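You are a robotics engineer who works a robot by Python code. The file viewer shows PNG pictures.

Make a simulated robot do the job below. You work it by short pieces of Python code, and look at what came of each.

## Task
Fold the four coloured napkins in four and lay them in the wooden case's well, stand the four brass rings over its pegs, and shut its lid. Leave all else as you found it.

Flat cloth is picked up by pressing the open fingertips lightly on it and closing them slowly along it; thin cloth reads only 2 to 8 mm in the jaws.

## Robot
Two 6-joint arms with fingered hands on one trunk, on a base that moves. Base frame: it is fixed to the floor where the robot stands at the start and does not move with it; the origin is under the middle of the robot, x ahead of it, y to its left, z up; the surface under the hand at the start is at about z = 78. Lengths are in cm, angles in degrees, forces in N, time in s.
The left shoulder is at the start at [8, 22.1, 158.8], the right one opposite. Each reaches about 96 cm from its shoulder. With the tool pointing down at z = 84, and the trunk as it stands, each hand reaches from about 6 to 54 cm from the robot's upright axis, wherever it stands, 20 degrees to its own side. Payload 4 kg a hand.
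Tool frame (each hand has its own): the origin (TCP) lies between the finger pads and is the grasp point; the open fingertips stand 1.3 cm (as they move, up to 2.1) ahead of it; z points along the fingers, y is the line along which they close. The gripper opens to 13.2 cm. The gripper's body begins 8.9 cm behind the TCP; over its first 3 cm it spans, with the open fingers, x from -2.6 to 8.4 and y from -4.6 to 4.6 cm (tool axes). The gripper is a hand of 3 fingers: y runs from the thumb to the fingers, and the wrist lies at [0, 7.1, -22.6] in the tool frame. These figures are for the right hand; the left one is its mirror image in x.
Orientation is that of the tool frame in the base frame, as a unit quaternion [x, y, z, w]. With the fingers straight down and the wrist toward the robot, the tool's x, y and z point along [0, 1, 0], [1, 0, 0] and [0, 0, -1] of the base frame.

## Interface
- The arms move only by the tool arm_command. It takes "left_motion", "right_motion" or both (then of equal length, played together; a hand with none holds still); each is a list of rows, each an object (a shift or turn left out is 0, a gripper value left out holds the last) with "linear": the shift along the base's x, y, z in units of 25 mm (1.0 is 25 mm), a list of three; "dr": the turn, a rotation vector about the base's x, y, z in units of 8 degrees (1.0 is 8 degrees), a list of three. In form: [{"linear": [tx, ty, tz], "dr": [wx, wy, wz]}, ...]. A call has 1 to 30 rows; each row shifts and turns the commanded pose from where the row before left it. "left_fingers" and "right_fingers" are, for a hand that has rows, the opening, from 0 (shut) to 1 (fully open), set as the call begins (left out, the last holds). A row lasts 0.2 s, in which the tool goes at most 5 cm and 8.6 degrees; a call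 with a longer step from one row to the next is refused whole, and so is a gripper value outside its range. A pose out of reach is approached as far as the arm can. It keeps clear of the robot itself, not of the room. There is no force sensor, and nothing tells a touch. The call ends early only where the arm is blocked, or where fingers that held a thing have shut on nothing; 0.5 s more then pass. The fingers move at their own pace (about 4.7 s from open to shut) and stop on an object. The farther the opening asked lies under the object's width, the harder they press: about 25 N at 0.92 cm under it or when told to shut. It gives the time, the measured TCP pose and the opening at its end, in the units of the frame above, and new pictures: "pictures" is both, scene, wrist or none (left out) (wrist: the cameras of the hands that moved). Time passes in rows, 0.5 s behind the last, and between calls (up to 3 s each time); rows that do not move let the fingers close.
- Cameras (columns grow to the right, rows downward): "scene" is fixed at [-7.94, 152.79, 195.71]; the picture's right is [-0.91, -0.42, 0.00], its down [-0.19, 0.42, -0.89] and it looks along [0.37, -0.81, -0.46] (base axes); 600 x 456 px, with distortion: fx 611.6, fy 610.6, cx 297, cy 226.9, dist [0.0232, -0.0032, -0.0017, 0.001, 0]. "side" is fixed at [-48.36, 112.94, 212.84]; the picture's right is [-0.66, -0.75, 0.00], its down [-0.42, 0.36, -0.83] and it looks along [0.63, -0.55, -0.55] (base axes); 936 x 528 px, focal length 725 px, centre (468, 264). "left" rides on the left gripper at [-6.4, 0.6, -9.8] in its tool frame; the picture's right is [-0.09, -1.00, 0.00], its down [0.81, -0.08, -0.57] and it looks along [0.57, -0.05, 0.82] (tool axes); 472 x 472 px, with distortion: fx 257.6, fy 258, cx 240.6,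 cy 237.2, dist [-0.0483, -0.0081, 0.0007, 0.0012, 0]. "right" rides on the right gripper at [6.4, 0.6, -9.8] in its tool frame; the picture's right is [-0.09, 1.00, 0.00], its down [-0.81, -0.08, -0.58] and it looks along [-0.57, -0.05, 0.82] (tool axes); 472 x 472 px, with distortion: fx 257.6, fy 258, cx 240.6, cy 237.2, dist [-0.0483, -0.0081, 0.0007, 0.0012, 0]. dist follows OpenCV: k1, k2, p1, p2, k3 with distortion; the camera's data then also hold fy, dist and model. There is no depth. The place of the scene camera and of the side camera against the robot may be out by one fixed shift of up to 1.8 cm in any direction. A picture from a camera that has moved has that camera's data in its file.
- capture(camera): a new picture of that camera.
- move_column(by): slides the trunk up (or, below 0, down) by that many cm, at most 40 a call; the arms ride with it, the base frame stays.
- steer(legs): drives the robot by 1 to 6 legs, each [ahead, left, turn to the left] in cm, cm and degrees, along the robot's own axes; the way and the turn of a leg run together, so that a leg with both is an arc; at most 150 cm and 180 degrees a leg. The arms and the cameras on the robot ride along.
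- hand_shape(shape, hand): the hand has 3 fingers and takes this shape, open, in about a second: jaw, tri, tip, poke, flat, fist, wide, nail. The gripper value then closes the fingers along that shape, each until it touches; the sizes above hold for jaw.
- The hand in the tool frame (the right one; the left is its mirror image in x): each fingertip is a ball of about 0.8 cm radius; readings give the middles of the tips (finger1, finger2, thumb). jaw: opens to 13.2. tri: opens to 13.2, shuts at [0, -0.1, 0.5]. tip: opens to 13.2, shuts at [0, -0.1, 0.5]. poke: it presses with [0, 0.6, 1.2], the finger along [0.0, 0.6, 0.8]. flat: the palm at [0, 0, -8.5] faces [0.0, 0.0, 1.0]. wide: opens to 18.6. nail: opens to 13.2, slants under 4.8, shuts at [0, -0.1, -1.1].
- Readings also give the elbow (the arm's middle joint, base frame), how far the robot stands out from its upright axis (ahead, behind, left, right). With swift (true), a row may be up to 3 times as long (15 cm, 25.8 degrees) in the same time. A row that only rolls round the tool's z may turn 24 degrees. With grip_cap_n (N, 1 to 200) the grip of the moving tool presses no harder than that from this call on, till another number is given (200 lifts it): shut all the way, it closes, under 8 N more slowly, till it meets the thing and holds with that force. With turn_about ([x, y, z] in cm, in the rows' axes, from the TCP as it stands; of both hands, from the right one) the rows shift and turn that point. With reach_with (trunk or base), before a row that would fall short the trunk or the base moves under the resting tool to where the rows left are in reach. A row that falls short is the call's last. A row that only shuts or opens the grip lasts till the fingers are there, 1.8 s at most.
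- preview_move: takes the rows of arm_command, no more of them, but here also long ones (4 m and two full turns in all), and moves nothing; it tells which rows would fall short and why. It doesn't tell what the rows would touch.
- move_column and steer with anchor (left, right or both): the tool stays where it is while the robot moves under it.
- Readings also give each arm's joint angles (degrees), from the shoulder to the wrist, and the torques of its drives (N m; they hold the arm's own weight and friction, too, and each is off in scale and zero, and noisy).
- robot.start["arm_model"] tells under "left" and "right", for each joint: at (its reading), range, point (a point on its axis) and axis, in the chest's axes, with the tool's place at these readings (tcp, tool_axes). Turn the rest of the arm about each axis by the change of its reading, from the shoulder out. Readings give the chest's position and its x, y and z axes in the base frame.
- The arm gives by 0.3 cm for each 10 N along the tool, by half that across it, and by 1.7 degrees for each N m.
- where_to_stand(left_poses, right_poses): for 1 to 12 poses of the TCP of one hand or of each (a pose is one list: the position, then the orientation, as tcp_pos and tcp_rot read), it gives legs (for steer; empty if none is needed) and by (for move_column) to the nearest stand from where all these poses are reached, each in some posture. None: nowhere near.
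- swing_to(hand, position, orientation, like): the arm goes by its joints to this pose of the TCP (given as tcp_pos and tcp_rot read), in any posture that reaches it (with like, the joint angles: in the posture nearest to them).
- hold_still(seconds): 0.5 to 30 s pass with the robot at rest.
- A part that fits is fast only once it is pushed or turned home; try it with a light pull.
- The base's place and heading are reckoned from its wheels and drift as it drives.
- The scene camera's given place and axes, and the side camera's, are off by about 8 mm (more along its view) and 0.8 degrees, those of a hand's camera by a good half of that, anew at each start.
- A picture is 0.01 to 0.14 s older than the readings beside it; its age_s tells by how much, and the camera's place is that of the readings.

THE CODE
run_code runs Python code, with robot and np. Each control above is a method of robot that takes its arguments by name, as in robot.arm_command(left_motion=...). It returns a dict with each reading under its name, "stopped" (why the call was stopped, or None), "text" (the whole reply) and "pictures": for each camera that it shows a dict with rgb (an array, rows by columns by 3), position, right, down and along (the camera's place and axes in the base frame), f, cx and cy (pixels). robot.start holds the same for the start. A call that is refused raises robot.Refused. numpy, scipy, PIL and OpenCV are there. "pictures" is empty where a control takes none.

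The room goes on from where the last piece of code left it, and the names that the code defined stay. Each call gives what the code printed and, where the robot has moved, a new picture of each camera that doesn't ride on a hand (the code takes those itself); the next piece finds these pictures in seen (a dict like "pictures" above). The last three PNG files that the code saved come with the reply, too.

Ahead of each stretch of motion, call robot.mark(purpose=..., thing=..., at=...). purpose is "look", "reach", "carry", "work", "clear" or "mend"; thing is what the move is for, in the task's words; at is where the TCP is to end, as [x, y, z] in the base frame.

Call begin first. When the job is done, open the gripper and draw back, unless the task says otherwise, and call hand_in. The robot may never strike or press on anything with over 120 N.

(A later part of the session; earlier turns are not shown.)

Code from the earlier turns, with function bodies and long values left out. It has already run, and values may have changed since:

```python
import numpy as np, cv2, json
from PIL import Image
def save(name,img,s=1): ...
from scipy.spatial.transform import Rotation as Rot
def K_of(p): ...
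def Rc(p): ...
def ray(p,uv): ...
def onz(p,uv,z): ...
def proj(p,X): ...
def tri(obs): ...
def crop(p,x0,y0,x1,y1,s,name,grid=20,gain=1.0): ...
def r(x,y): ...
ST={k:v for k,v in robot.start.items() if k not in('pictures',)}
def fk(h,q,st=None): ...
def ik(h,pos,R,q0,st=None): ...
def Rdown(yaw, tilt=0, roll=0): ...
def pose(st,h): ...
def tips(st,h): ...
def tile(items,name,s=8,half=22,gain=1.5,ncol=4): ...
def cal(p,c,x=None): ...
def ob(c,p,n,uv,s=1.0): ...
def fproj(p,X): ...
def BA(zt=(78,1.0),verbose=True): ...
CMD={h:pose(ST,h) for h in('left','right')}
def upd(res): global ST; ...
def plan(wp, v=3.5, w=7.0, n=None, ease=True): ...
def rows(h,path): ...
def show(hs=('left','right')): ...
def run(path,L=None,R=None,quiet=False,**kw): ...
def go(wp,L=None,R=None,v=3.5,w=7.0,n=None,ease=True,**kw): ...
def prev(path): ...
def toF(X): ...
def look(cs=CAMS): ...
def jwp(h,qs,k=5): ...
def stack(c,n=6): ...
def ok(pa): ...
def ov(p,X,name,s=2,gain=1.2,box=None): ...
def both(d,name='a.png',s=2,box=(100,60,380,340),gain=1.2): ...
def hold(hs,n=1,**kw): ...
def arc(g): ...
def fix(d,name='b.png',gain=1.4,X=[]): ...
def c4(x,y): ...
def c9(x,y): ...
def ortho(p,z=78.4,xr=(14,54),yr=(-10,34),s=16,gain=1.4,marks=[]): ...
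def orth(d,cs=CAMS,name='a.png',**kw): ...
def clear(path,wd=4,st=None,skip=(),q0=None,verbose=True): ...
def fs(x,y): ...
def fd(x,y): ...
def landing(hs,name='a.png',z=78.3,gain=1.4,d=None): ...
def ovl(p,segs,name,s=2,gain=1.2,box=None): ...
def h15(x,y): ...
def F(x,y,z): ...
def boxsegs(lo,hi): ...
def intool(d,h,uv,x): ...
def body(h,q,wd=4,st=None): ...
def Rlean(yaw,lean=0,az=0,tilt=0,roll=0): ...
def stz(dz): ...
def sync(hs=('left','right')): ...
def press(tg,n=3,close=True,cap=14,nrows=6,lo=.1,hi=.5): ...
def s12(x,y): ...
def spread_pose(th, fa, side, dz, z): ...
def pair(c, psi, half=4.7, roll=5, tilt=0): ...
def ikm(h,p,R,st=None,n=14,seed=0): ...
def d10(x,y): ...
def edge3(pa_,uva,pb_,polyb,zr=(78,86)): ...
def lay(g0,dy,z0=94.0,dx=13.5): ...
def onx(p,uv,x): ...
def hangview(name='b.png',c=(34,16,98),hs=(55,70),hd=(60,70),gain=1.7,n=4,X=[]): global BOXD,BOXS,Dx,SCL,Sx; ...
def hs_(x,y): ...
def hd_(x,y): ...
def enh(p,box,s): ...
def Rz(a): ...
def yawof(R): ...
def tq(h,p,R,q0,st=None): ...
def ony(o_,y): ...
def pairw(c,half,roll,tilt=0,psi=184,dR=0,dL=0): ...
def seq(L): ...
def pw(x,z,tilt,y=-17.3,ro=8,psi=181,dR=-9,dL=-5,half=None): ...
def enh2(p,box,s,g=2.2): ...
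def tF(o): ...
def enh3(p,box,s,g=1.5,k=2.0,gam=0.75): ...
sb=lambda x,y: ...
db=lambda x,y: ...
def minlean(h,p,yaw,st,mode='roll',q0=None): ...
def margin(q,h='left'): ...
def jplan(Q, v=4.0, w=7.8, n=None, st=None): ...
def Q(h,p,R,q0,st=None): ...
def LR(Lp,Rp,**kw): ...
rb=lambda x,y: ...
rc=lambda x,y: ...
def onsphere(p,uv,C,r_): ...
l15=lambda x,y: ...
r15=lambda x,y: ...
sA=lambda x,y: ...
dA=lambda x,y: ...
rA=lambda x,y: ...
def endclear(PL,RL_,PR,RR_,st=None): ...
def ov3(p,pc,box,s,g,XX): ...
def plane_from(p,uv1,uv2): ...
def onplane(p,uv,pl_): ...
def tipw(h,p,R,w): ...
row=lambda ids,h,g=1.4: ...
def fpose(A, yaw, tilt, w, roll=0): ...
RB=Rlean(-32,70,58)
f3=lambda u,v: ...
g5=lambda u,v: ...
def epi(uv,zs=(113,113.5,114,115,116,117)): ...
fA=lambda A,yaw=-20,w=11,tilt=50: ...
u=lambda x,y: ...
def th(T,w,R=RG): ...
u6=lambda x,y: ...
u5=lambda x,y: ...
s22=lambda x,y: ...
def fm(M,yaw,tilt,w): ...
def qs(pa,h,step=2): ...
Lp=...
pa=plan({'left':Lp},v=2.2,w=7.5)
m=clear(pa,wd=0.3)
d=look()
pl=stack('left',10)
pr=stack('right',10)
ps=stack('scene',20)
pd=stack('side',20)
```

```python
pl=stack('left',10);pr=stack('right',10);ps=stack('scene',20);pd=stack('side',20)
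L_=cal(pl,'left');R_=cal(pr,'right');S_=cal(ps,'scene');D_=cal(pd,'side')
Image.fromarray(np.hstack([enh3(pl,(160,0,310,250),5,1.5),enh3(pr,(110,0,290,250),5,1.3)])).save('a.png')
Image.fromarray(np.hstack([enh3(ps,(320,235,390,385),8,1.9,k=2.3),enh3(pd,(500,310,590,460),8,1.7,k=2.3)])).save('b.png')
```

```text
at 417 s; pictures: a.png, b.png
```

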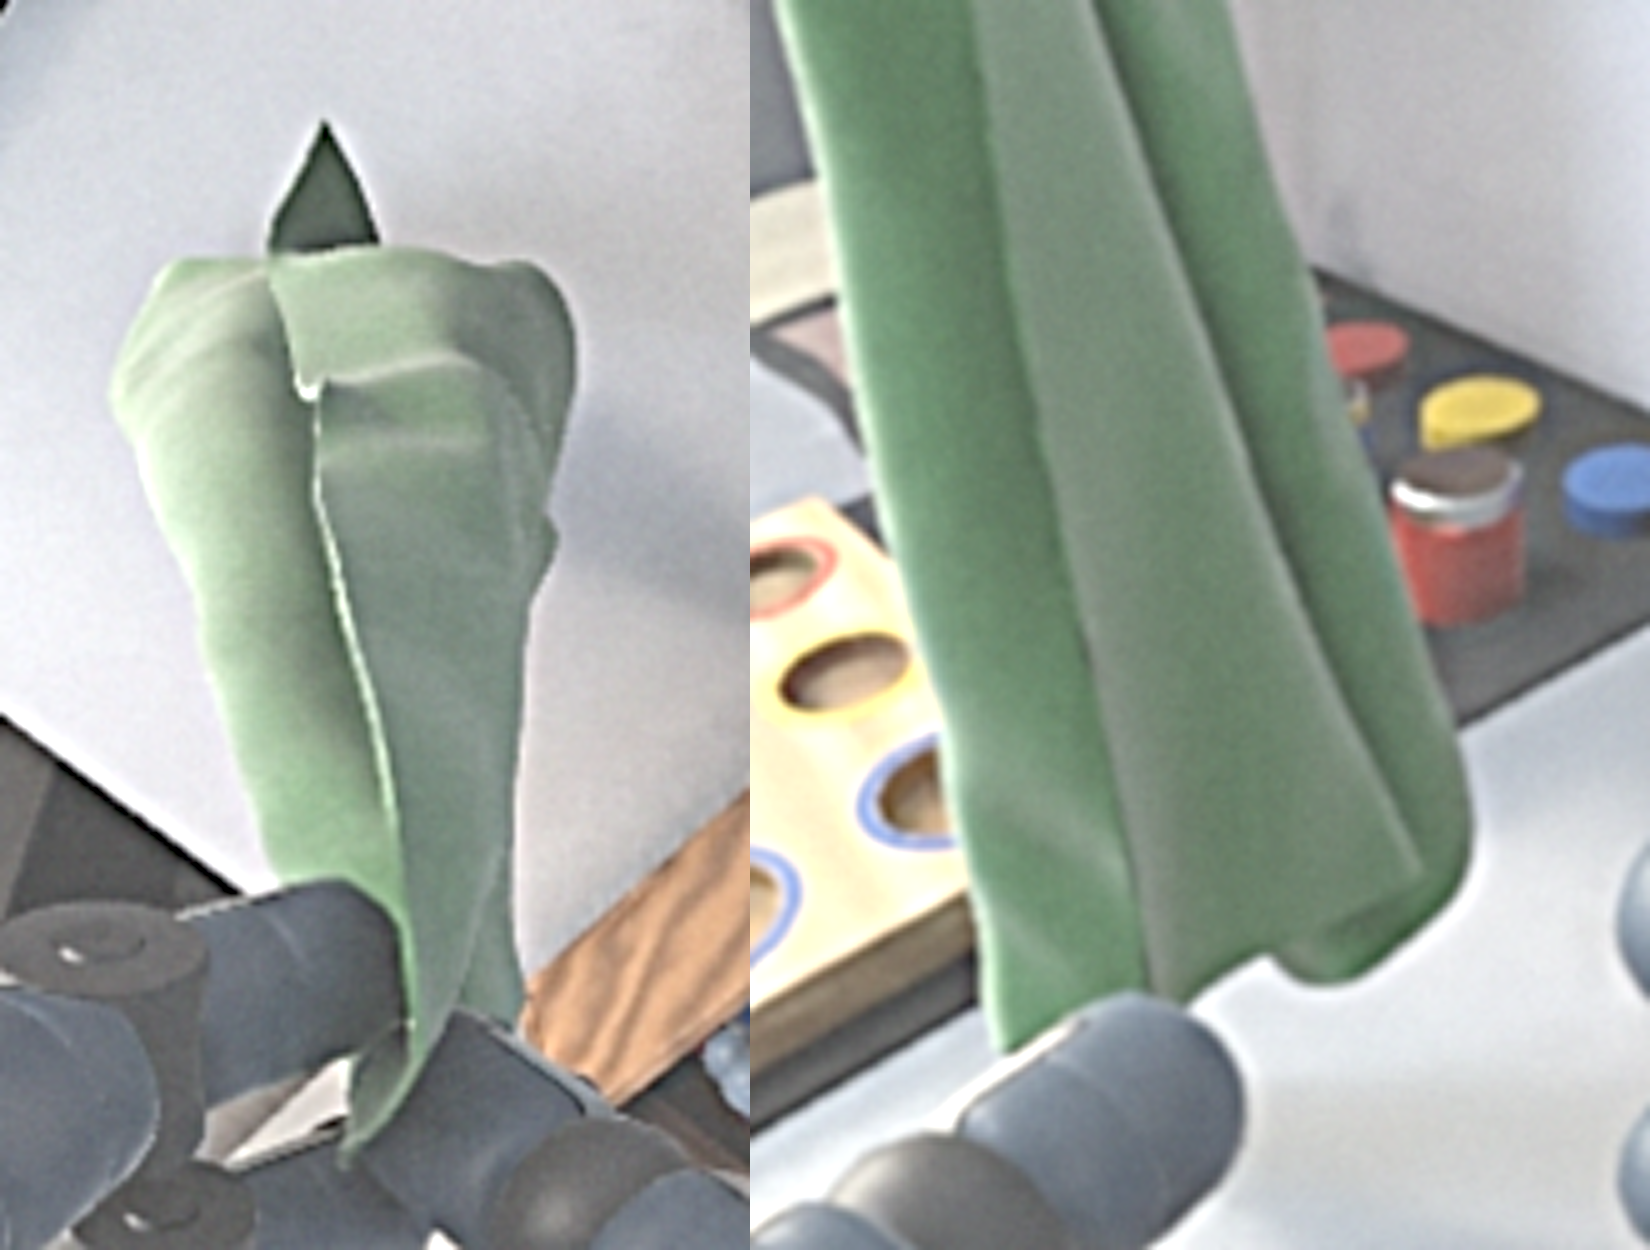

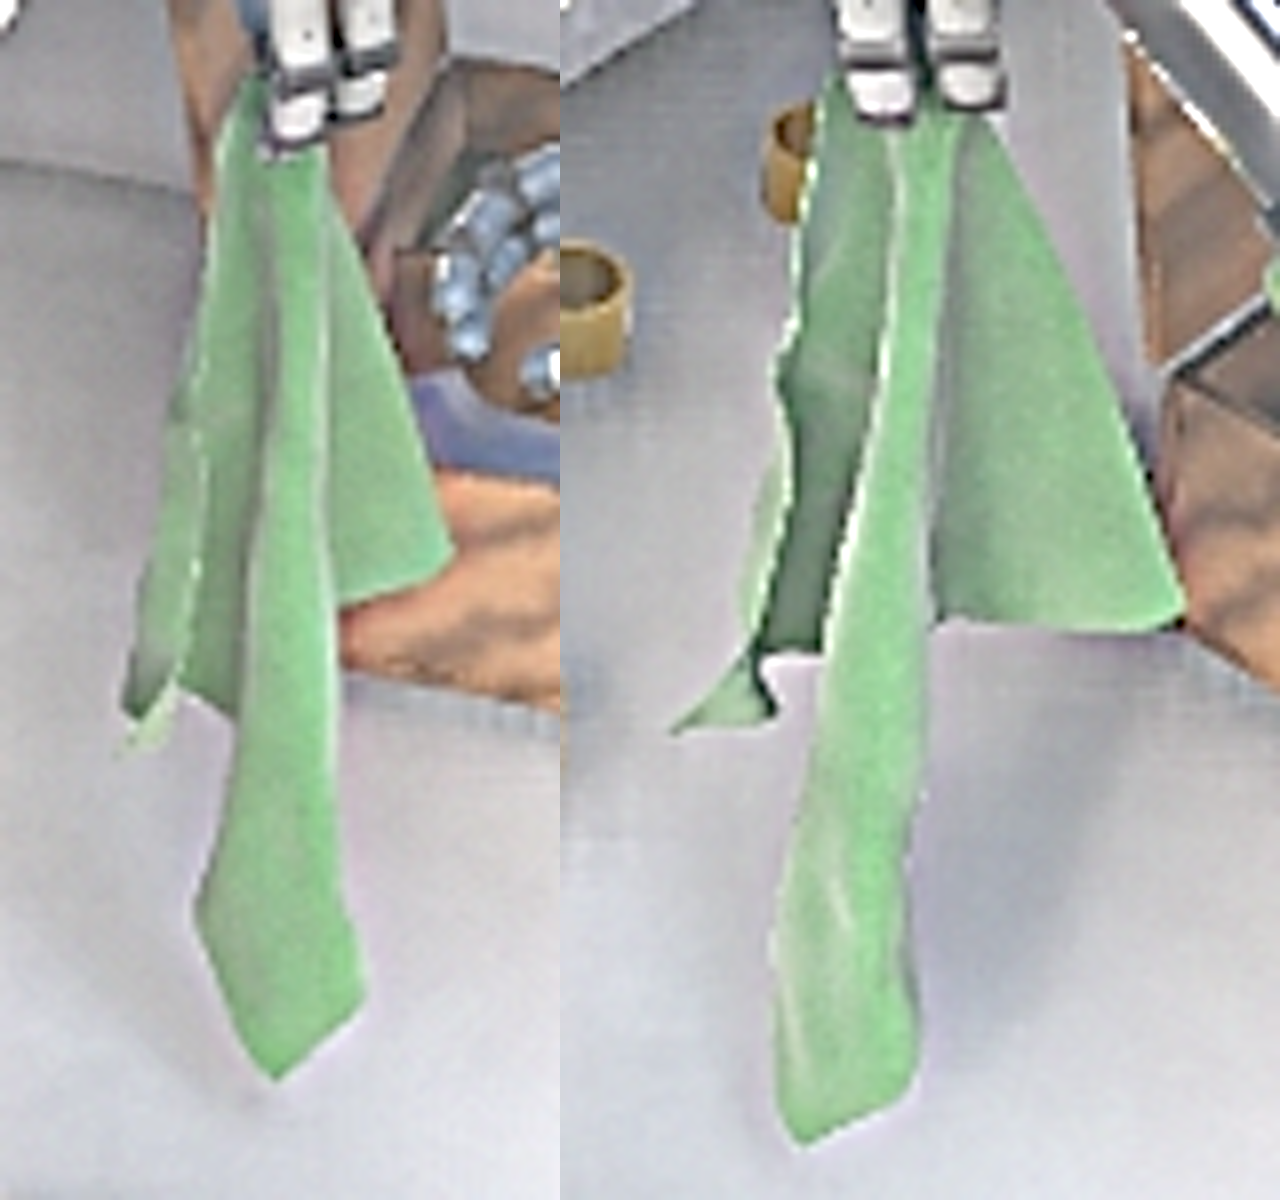

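```python
s8=lambda x,y:(320+x/8-.5,235+y/8-.5);d8=lambda x,y:(500+(x-560)/8-.5,310+y/8-.5);l5=lambda x,y:(160+x/5-.5,y/5-.5);r5=lambda x,y:(110+(x-750)/5-.5,y/5-.5)
C=tips(ST,'left')[[0,2]].mean(0);print(C)
A1,e=tri([(S_,s8(453,548)),(D_,d8(1186,612))]);print('A1',A1,e,np.linalg.norm(A1-C),proj(R_,[A1]))
A2,e=tri([(S_,s8(118,757)),(D_,d8(668,735)),(L_,l5(325,120))]);print('A2',A2,e,np.linalg.norm(A2-C))
B,e=tri([(S_,s8(277,1082)),(D_,d8(805,1146))]);print('bottom',B,e,np.linalg.norm(B-C))
P=plane_from(R_,r5(975,50),r5(1150,990))
print('edge1',[onplane(D_,d8(*uv),P).round(1) for uv in ((1186,612),(1130,470),(1060,280))],[onplane(S_,s8(*uv),P).round(1) for uv in ((453,548),(400,370))])
for uv in ((1186,612),(1130,630),(1040,625),(940,620)):
    print(uv,[onsphere(D_,d8(*uv),C,r) for r in (24.4,25)])
```

```text
[ 34.39  18.58 116.68]
A1 [30.27  9.38 95.03] [0.15, 0.15] 23.875813149949025 [[191.83 205.9 ]]
A2 [38.05 22.97 92.73] [0.12, 0.06, 0.14] 24.616327322122416
bottom [31.67 22.67 80.37] [0.02, 0.02] 36.63920772280341
edge1 [array([30.2,  9.4, 94.9]), array([ 31.5,  11.2, 100.6]), array([ 33. ,  13.4, 107.9])] [array([30.3,  9.5, 95.3]), array([ 32. ,  11.8, 103.8])]
(1186, 612) [array([-34.91,  95.47, 192.96]), array([-34.91,  95.47, 192.96])]
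(1130, 630) [array([-34.75,  95.7 , 192.87]), array([-34.75,  95.7 , 192.87])]
(1040, 625) [array([-34.41,  96.  , 192.84]), array([-34.41,  96.  , 192.84])]
(940, 620) [array([-34.04,  96.34, 192.81]), array([-34.04,  96.34, 192.81])]
at 417 s; pictures: none, as the robot has not moved
```

```python
Pb=plane_from(D_,d8(1130,630),d8(940,620))
Fb=[onplane(R_,r5(*uv),Pb) for uv in ((1200,995),(1265,958),(1420,870))];print(np.round(Fb,1))
e1=(C-A1)/np.linalg.norm(C-A1);eb=Fb[1]-A1;eb-=e1*(eb@e1);eb/=np.linalg.norm(eb);n_=np.cross(eb,e1);print(e1,eb,n_,np.degrees(np.arctan2(eb[1],eb[0])),np.degrees(np.arccos(-eb[2])))
RC=np.c_[e1,np.cross(eb,e1),eb];print(RC.round(2),RB.round(2),np.degrees(Rot.from_matrix(RC@RB.T).as_rotvec()))
tgt=A1+2.3*e1+(1.3-.5)*eb
pre=tgt-3.8*eb;print(tgt,pre)
pa=plan({'right':[(pre,RC)]},v=2.5)
print(clear(pa,wd=3),ok(pa),Q('right',tgt,RC,ST['right_joint angles']))
```

```text
[[31.3 10.5 94.1]
 [32.6 11.1 93.6]
 [36.5 12.7 92.1]]
[0.17 0.39 0.91] [ 0.74  0.56 -0.38] [ 0.65 -0.73  0.19] 37.24807672581347 67.76087257255875
[[ 0.17  0.65  0.74]
 [ 0.39 -0.73  0.56]
 [ 0.91  0.19 -0.38]] [[ 0.18  0.85  0.5 ]
 [ 0.29 -0.53  0.8 ]
 [ 0.94  0.   -0.34]] [ -9.02  -6.56 -16.48]
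[31.26 10.71 96.82] [28.46  8.58 98.26]
right 4 rows ikerr 0.0 qend [-56. -29.   0.  98.  78. -23.   9.] maxdq 22.0 {}
between arms (15.4, 'f1', 'cam', 3)
10.996397629901999 True [-52.92 -23.49   0.    91.75  78.9  -25.86   6.31]
at 417 s; pictures: scene, side
```

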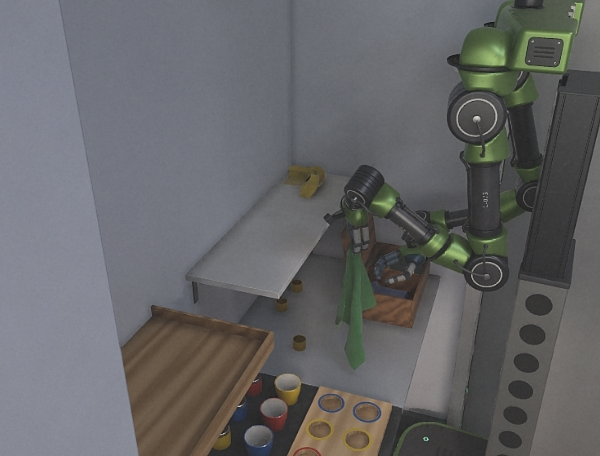

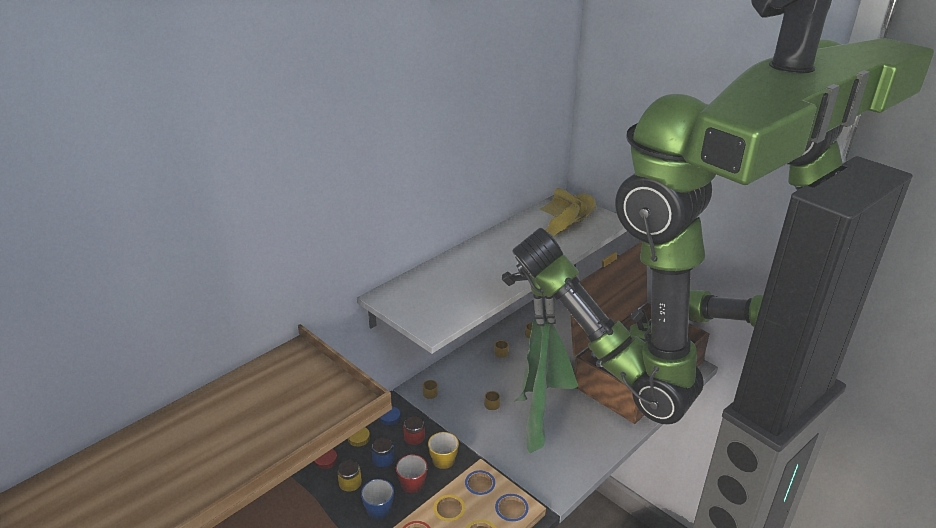

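```python
RC=Rot.from_rotvec(e1*np.radians(10)).as_matrix()@np.c_[e1,np.cross(eb,e1),eb]
pre=A1+2.3*e1-3.0*RC[:,2];print(pre,RC.round(2))
pa=plan({'right':[(pre,RC)]},v=2.0)
if clear(pa,wd=3)>1 and ok(pa):
    robot.mark(purpose='reach',thing='green napkin: second corner',at=list(A1+2.3*e1+.8*RC[:,2]))
    run(pa)
d=look()
pr=stack('right',6);ps=stack('scene',12);pd=stack('side',12)
R_=cal(pr,'right');S_=cal(ps,'scene');D_=cal(pd,'side')
Image.fromarray(enh3(pr,(80,0,400,320),3.5,1.3)).save('a.png')
Image.fromarray(np.hstack([enh3(ps,(330,240,410,340),10,1.9,k=2.3),enh3(pd,(520,320,610,420),10,1.7,k=2.3)])).save('b.png')
```

```text
[28.83  8.23 98.34] [[ 0.17  0.77  0.61]
 [ 0.39 -0.62  0.68]
 [ 0.91  0.12 -0.41]]
right 5 rows ikerr 0.0 qend [-40. -28.   0.  97.  77. -48.   3.] maxdq 10.0 {}
between arms (15.5, 'f1', 'cam', 4)
right pos [28.89  8.25 98.56] err [0.06 0.02 0.22] rot err [-0.33  0.19  0.15] w 3.02 q [-40.2, -28.3, 0.0, 98.3, 76.4, -47.9, 4.2] tq [0.64, 0.02, -0.74, 8.11, 0.73, -0.03, -0.11]
t 419.0 stopped None chest [0.09, 0.0, 158.75]
pic set 101
at 419 s; pictures: scene, side, a.png, b.png
```

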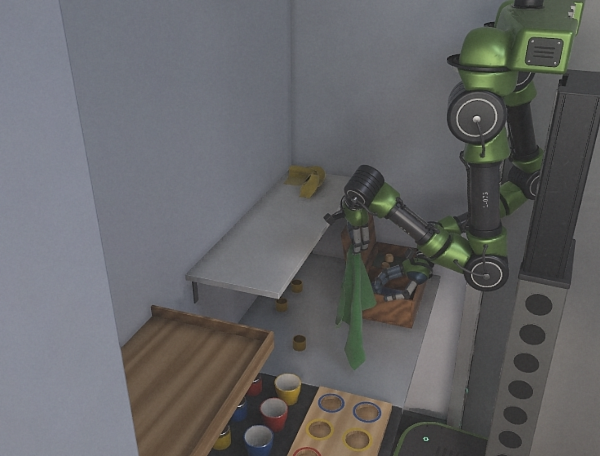

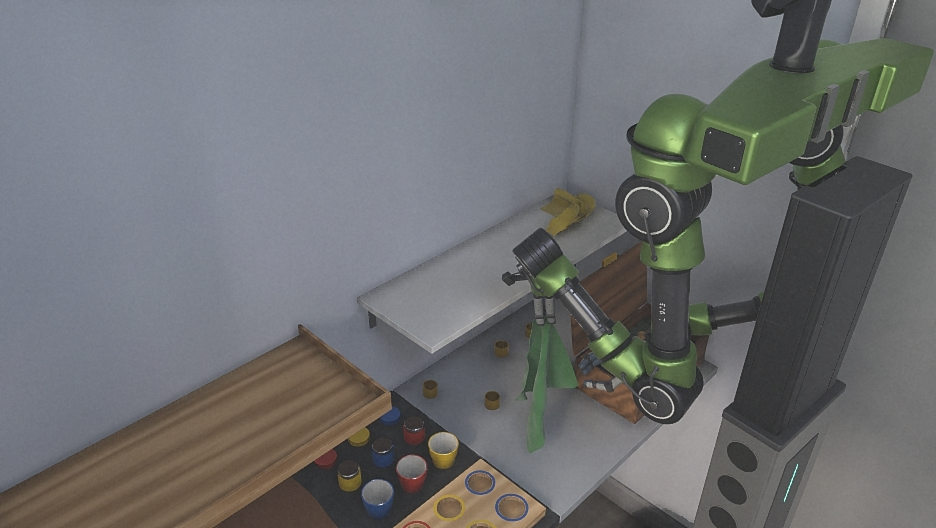

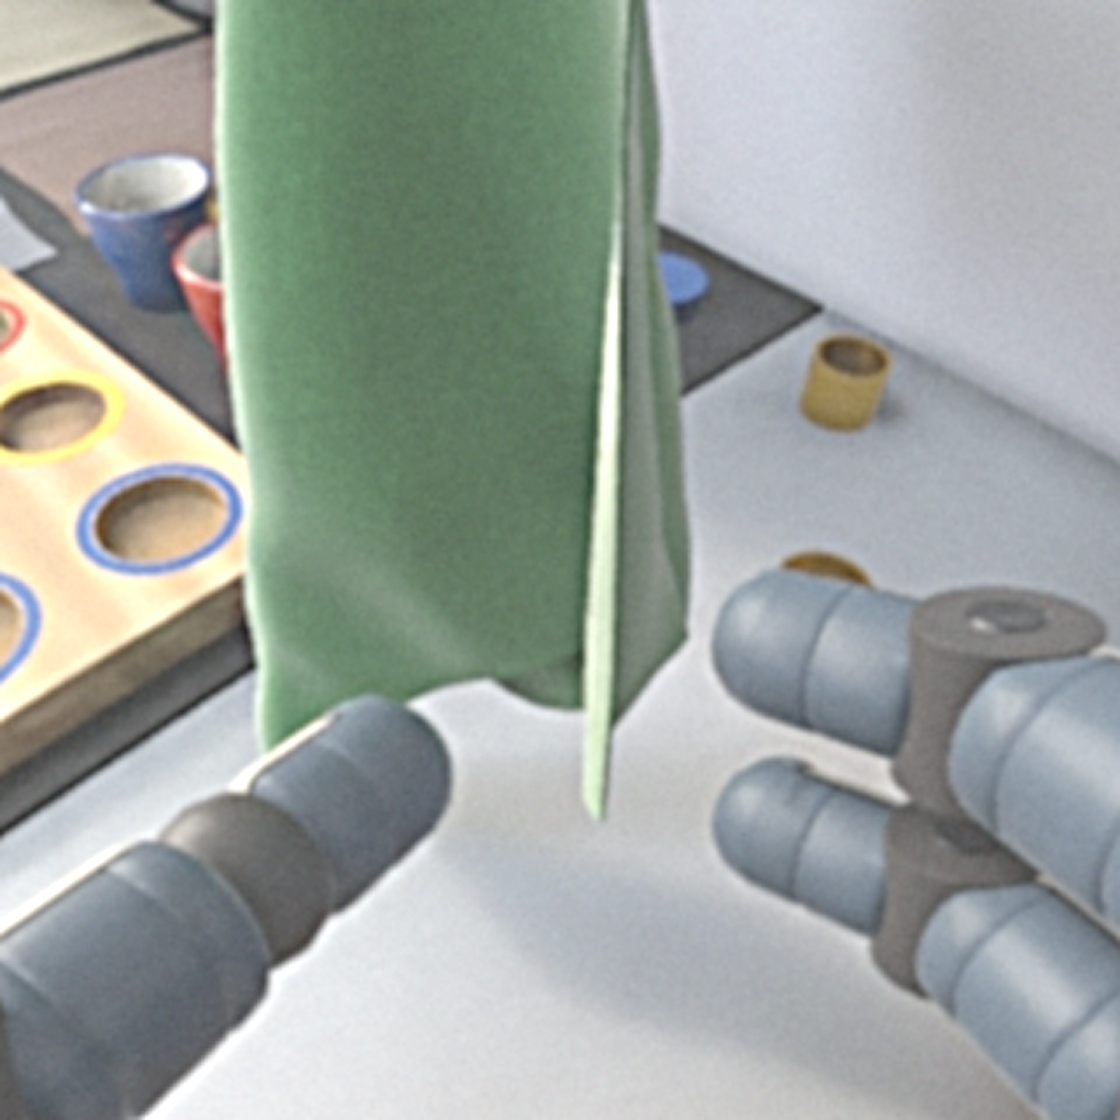

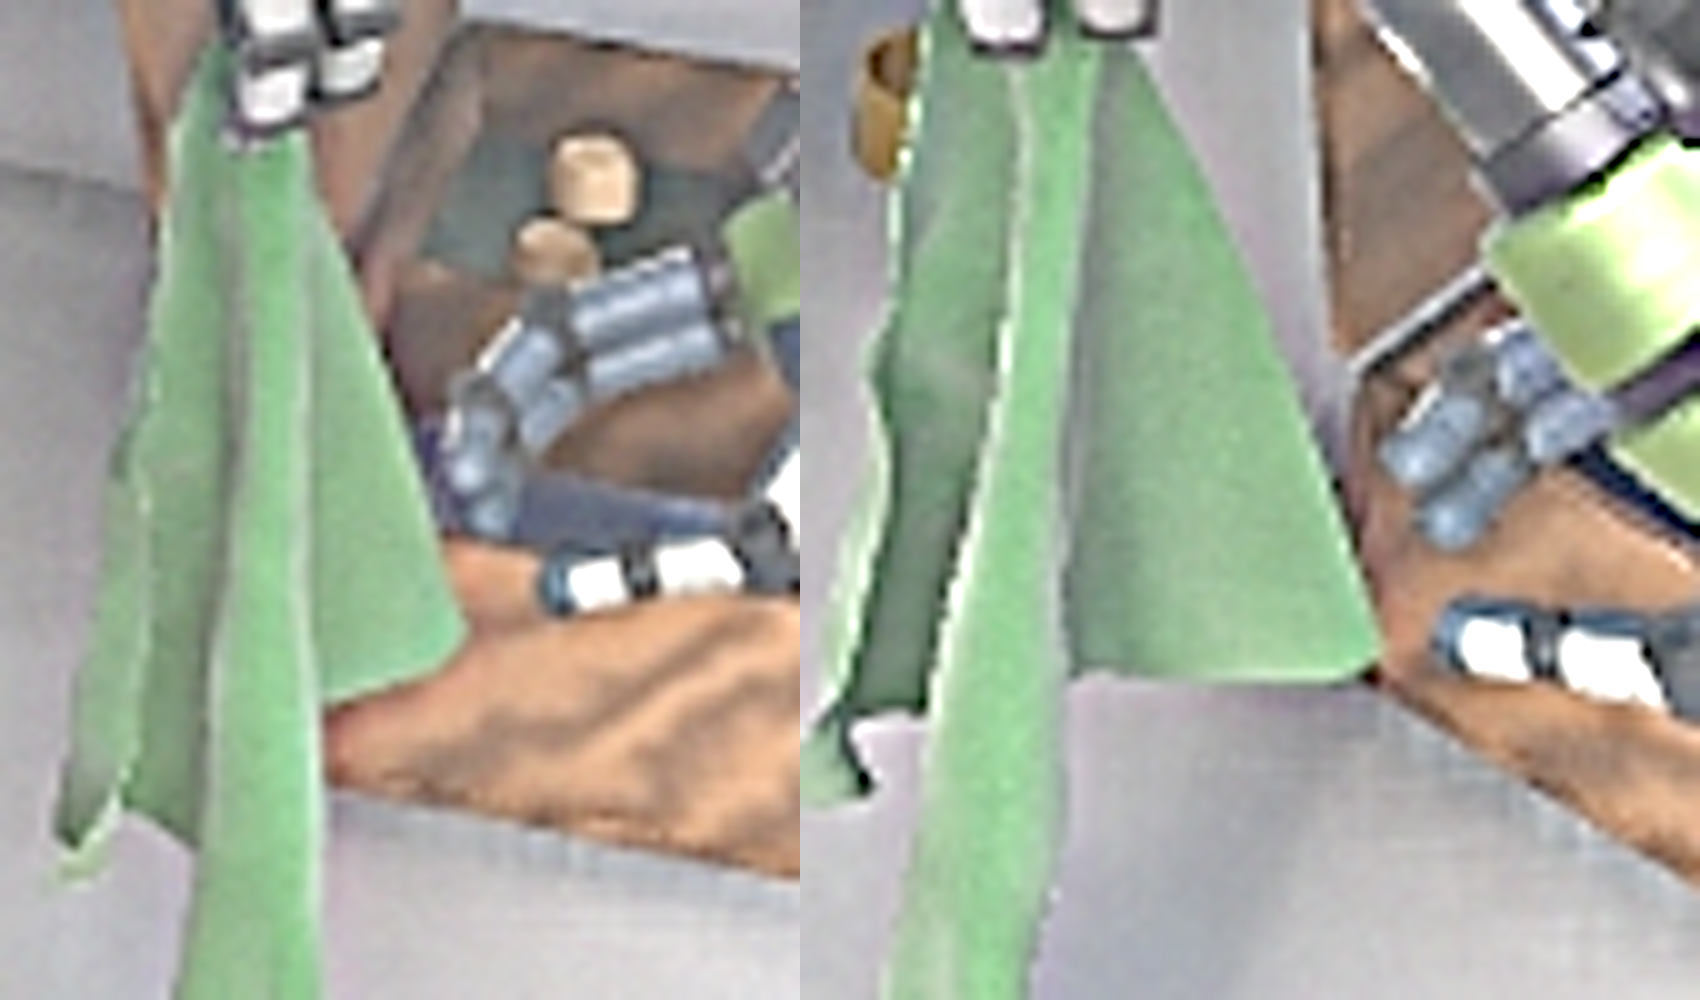

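```python
A1,e=tri([(R_,(80+600/3.5-.5,820/3.5-.5)),(D_,(520+582/10-.5,320+668/10-.5)),(S_,(330+467/10-.5,240+637/10-.5))]);print(A1,e,np.linalg.norm(A1-C))
A1=onsphere(R_,(80+600/3.5-.5,820/3.5-.5),C,np.linalg.norm(A1-C)+.05) if False else A1
Pe=plane_from(R_,(80+600/3.5,820/3.5),(80+618/3.5,300/3.5))
E=onplane(D_,(520+520/10,320+470/10),Pe);e1=(E-A1)/np.linalg.norm(E-A1);print(E,e1)
err=pose(ST,'right')[0]-CMD['right'][0]
tgt=A1+2.2*e1+.85*RC[:,2]-err;print(tgt,(A1-pose(ST,'right')[0])@RC)
pa=plan({'right':[(tgt,RC)]},n=4)
if ok(pa): run(pa,quiet=True)
p1=stack('right',4);pd=stack('side',10)
Image.fromarray(np.hstack([enh3(p1,(130,80,370,320),4,1.3),enh3(pd,(545,345,605,405),16,1.7,k=2.3)])).save('a.png')
print(tips(ST,'right'))
```

```text
[30.34  9.23 94.84] [0.04, 0.18, 0.15] 24.09680720370881
[ 31.45  10.79 100.79] [0.18 0.25 0.95]
[31.19 10.34 96.36] [-2.74  0.06  3.06]
[[33.41  9.78 97.69]
 [33.05  8.73 95.51]
 [29.66 12.12 96.03]]
at 420 s; pictures: scene, side, a.png
```

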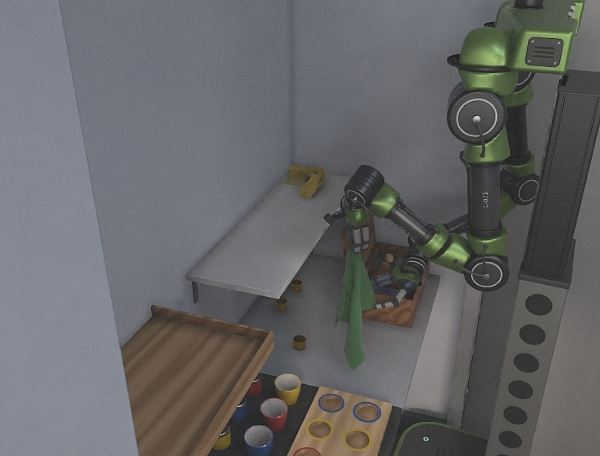

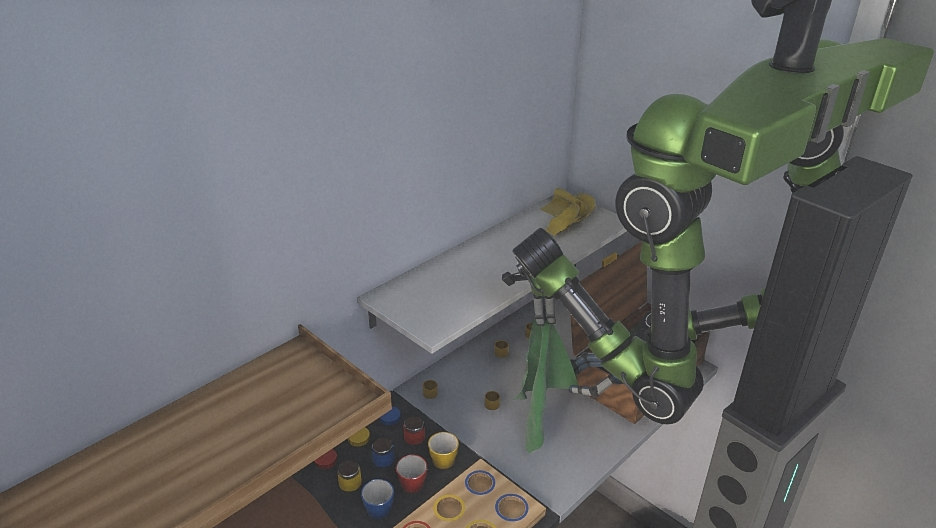

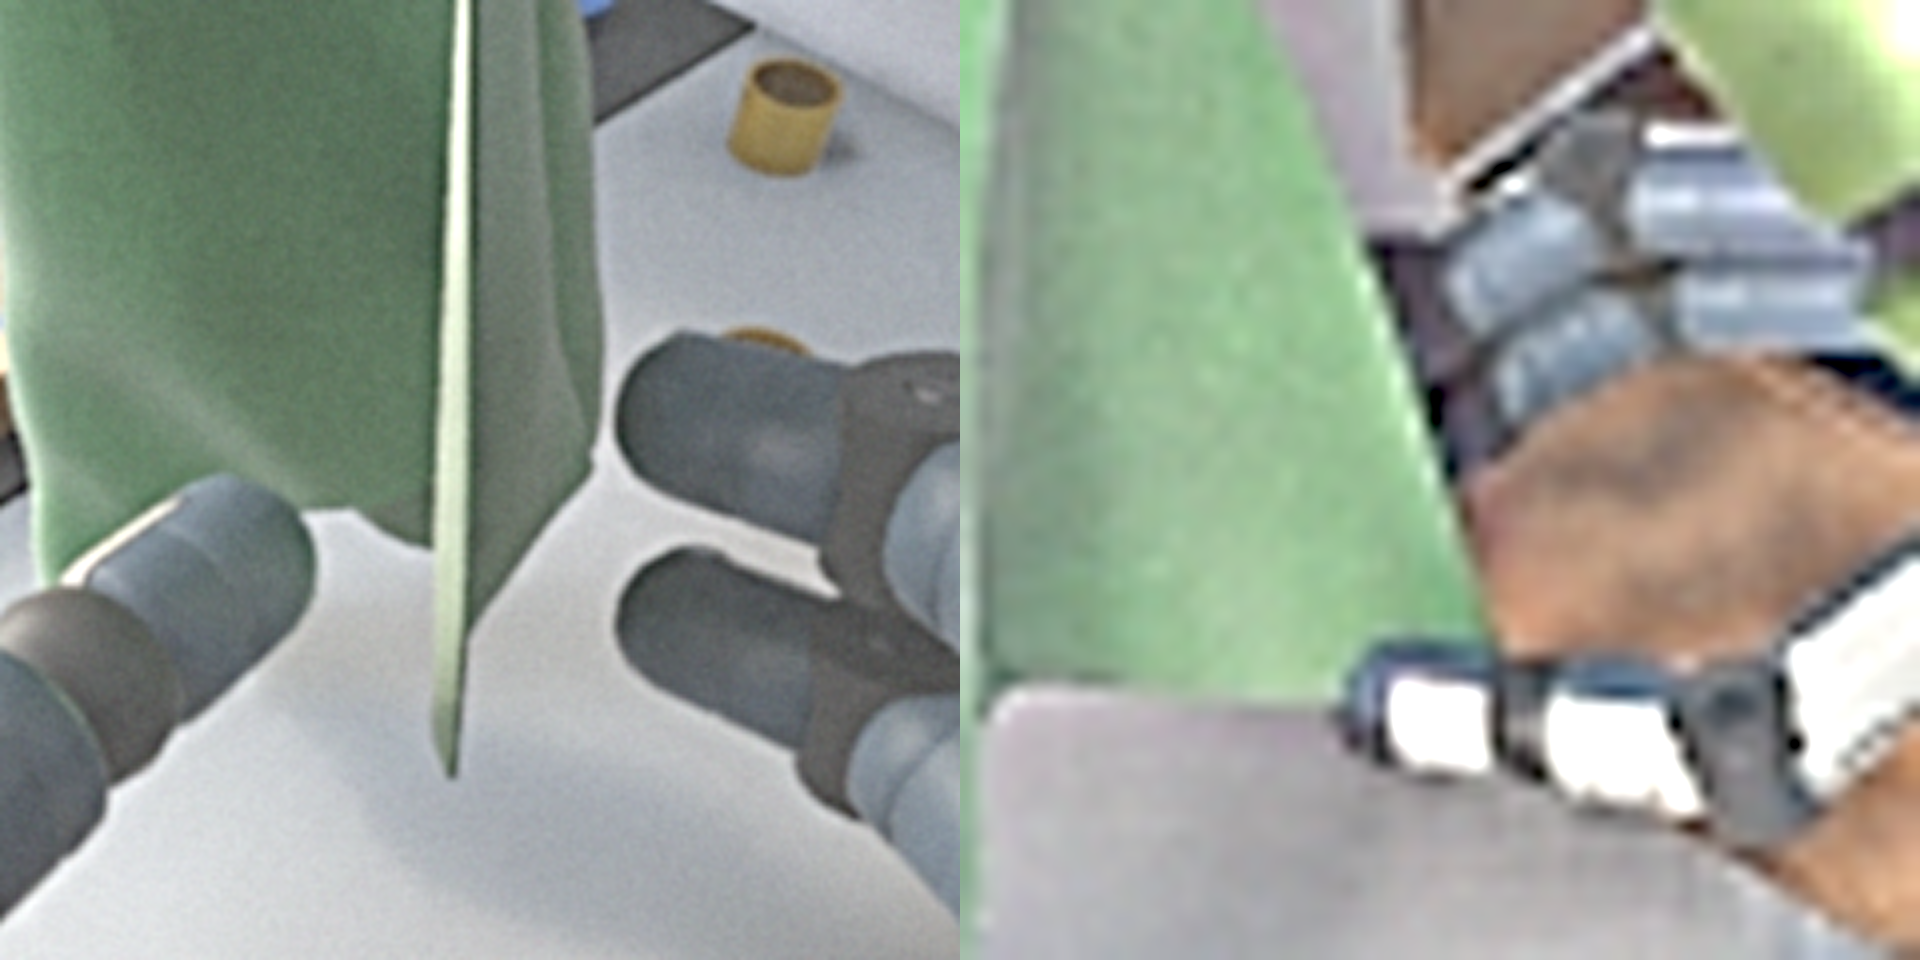

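```python
D_=cal(pd,'side');R2=cal(p1,'right');T,Rr=pose(ST,'right');tp=tips(ST,'right')
X=np.vstack([tp,[T+.5*Rr[:,2]],[A1,A1+2.2*e1,A1+5*e1]])
print((proj(D_,X)-[545,345]+.5)*16+[960,0])
print((proj(R2,X)-[130,80]+.5)*4)
print(tri([(R2,(130+452/4-.5,80+778/4-.5)),(R_,(80+600/3.5-.5,820/3.5-.5))]))
ps=stack('scene',12);S_=cal(ps,'scene')
Image.fromarray(np.hstack([ov3(pd,D_,(545,345,605,405),16,1.7,[(X,(255,0,0))]),ov3(ps,S_,(350,265,410,325),16,1.9,[(X,(255,0,0))])])).save('c.png')
```

```text
[[1328.79  421.25]
 [1382.46  512.73]
 [1400.87  709.29]
 [1374.69  582.78]
 [1491.86  656.7 ]
 [1459.93  553.56]
 [1418.63  420.16]]
[[689.18 413.41]
 [689.89 628.86]
 [232.56 564.03]
 [466.32 542.37]
 [463.43 772.94]
 [468.56 612.72]
 [478.03 317.51]]
(array([30.09,  9.06, 95.39]), [0.07, 0.07])
at 420 s; pictures: c.png
```

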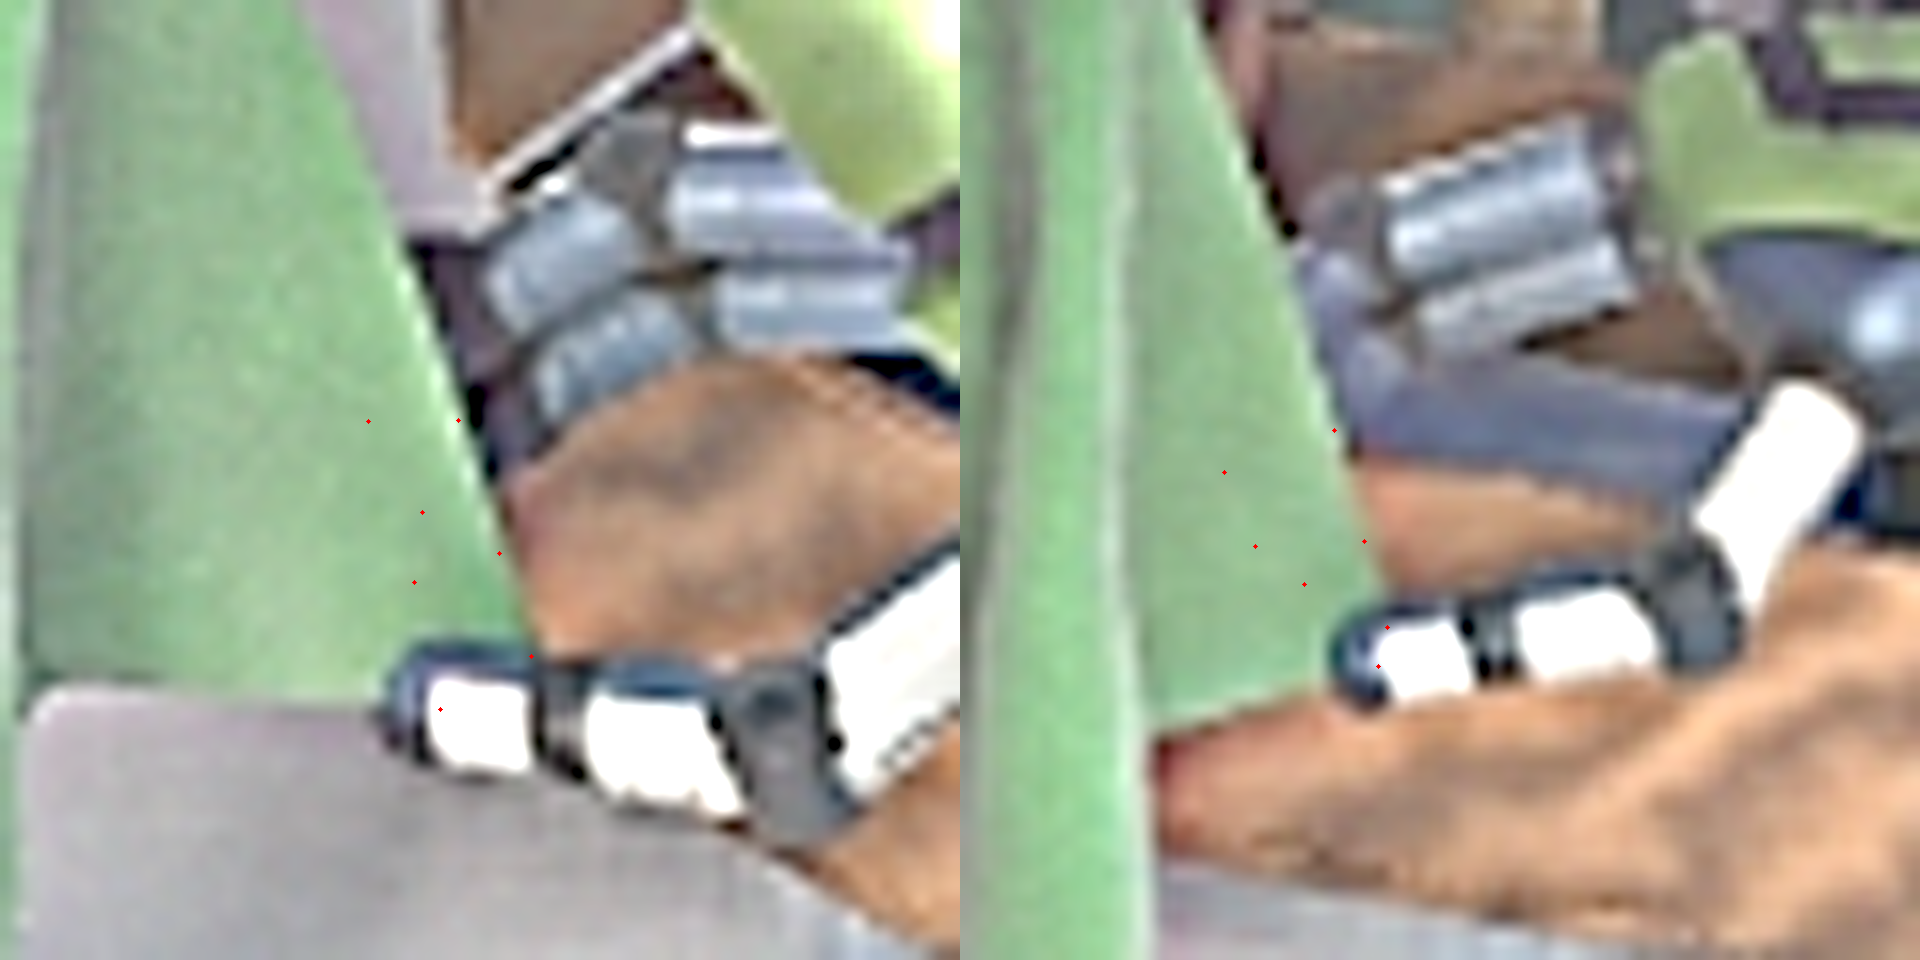

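```python
hold(['right'],6,R=0,grip_cap_n=14);print(ST['right_fingertips'])
Lp=[((37,15,115.5),Rlean(122,6,-60)),((40,10.5,112),Rlean(108,12,10)),((42.2,6.5,108.5),Rlean(98,18,35)),((42.5,5.0,106.5),Rlean(95,19,40))]
Rp=[((28.5,8.5,96.8),Rlean(-50,58,48)),((24.5,6,99.5),Rlean(-64,44,52)),((21.9,4.3,104),Rlean(-78,28,66)),((21.6,3.6,106.5),Rlean(-84,20,80))]
pa=LR(Lp,Rp,v=2.4,w=7)
print(clear(pa,wd=0.3),ok(pa),[round(np.linalg.norm(a[0]-b[0]),1) for a,b in zip(pa['left'],pa['right'])])
Image.fromarray(enh3(stack('right',4),(130,80,370,320),4,1.3)).save('a.png')
```

```text
right pos [31.24 10.34 96.55] err [0.05 0.   0.19] rot err [-0.39  0.17  0.24] w 0.0 q [-40.4, -22.5, 0.0, 91.2, 77.7, -47.6, 2.4] tq [1.29, 0.21, -0.58, 7.59, 0.59, -0.07, -0.01]
t 423.6 stopped None chest [0.11, 0.02, 158.75]
[[1.25, 0.19, 0.6], [-1.22, 0.42, 0.53], [0.04, -0.76, 0.38]]
left 13 rows ikerr 0.0 qend [-28.  -8.   0. 118.  17. -82. 119.] maxdq 5.0 {'shelf': (3.3, 'cam', 12)}
right 13 rows ikerr 0.0 qend [-41. -32.   0. 129.  49. -61. 113.] maxdq 12.0 {}
between arms (5.8, 'flange', 'cam', 12)
3.253720936545786 True [np.float64(22.4), np.float64(22.1), np.float64(21.7), np.float64(21.4), np.float64(20.9), np.float64(20.5), np.float64(20.4), np.float64(20.5), np.float64(20.8), np.float64(20.9), np.float64(20.9), np.float64(20.9), np.float64(20.9)]
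at 424 s; pictures: scene, side, a.png
```

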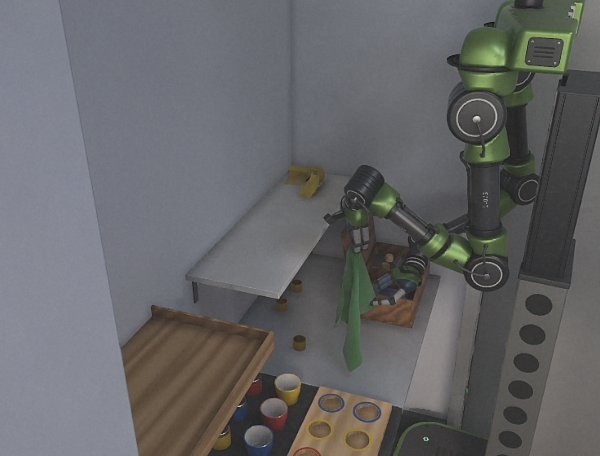

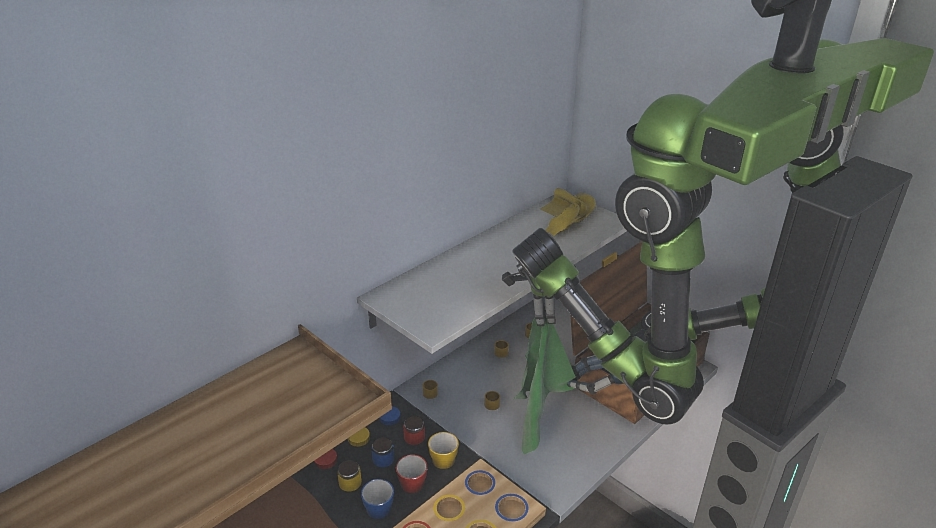

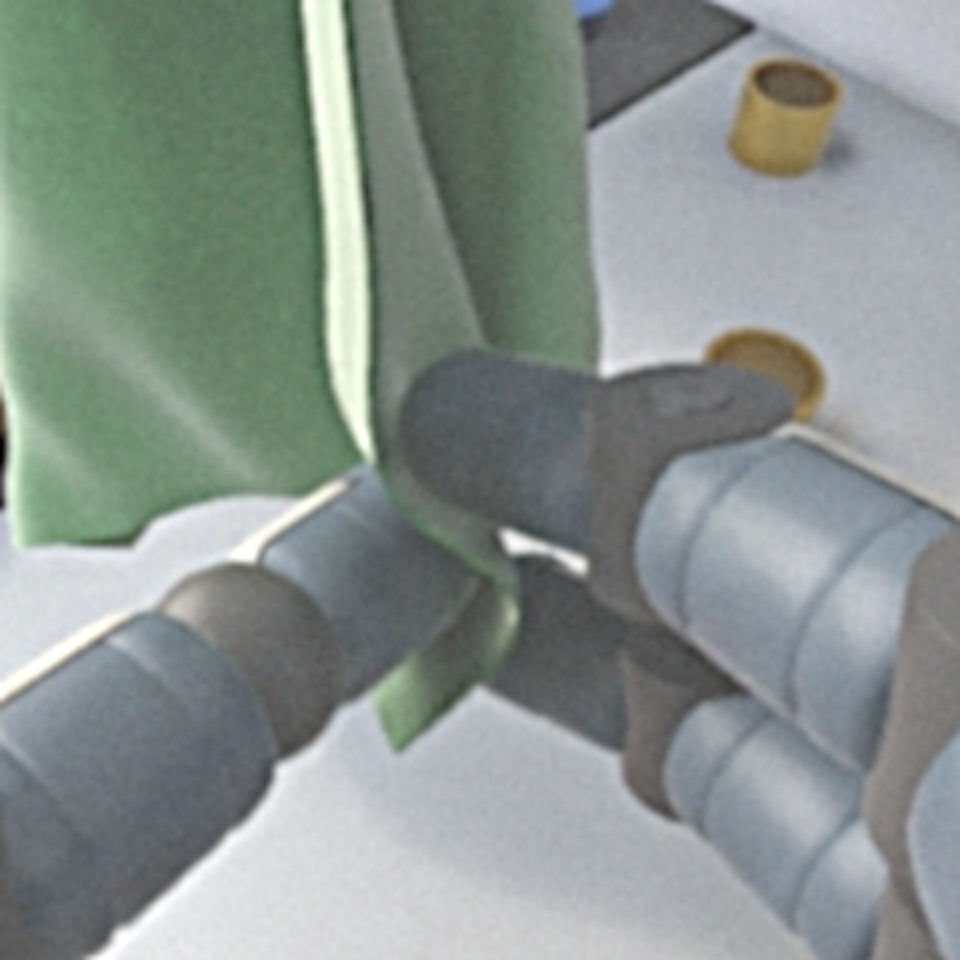

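```python
robot.mark(purpose='work',thing='green napkin: spread it',at=[42.5,5,106.5])
run(pa)
print(ST['left_fingertips'],ST['right_fingertips'])
hold(['left'],1,quiet=True) if False else None
d=look()
Image.fromarray(np.hstack([enh3(d['left'],(0,0,472,472),2,1.3),enh3(d['right'],(0,0,472,472),2,1.3)])).save('a.png')
Image.fromarray(np.hstack([enh3(d['scene'],(310,220,450,360),6,1.8),enh3(d['side'],(500,290,660,430),6,1.6)])).save('b.png')
```

```text
left pos [ 42.44   4.88 106.52] err [-0.06 -0.12  0.02] rot err [-0.22  0.42  0.24] w 0.0 q [-28.0, -8.3, 0.0, 118.3, 17.2, -82.4, 119.7] tq [1.14, 7.93, 0.57, 8.82, -0.38, 1.19, -0.2]
right pos [ 21.79   3.57 106.69] err [ 0.19 -0.03  0.19] rot err [0.2  0.12 0.08] w 0.0 q [-40.7, -32.5, 0.0, 129.6, 49.8, -61.8, 112.3] tq [0.2, -1.83, -0.38, 9.29, 1.22, -0.25, 0.34]
t 426.7 stopped None chest [0.14, -0.04, 158.75]
[[-1.21, 0.68, 0.72], [1.18, 0.1, 0.48], [0.07, -0.61, 0.51]] [[1.25, 0.19, 0.6], [-1.22, 0.42, 0.53], [-0.07, -0.72, 0.4]]
pic set 102
at 427 s; pictures: scene, side, a.png, b.png
```

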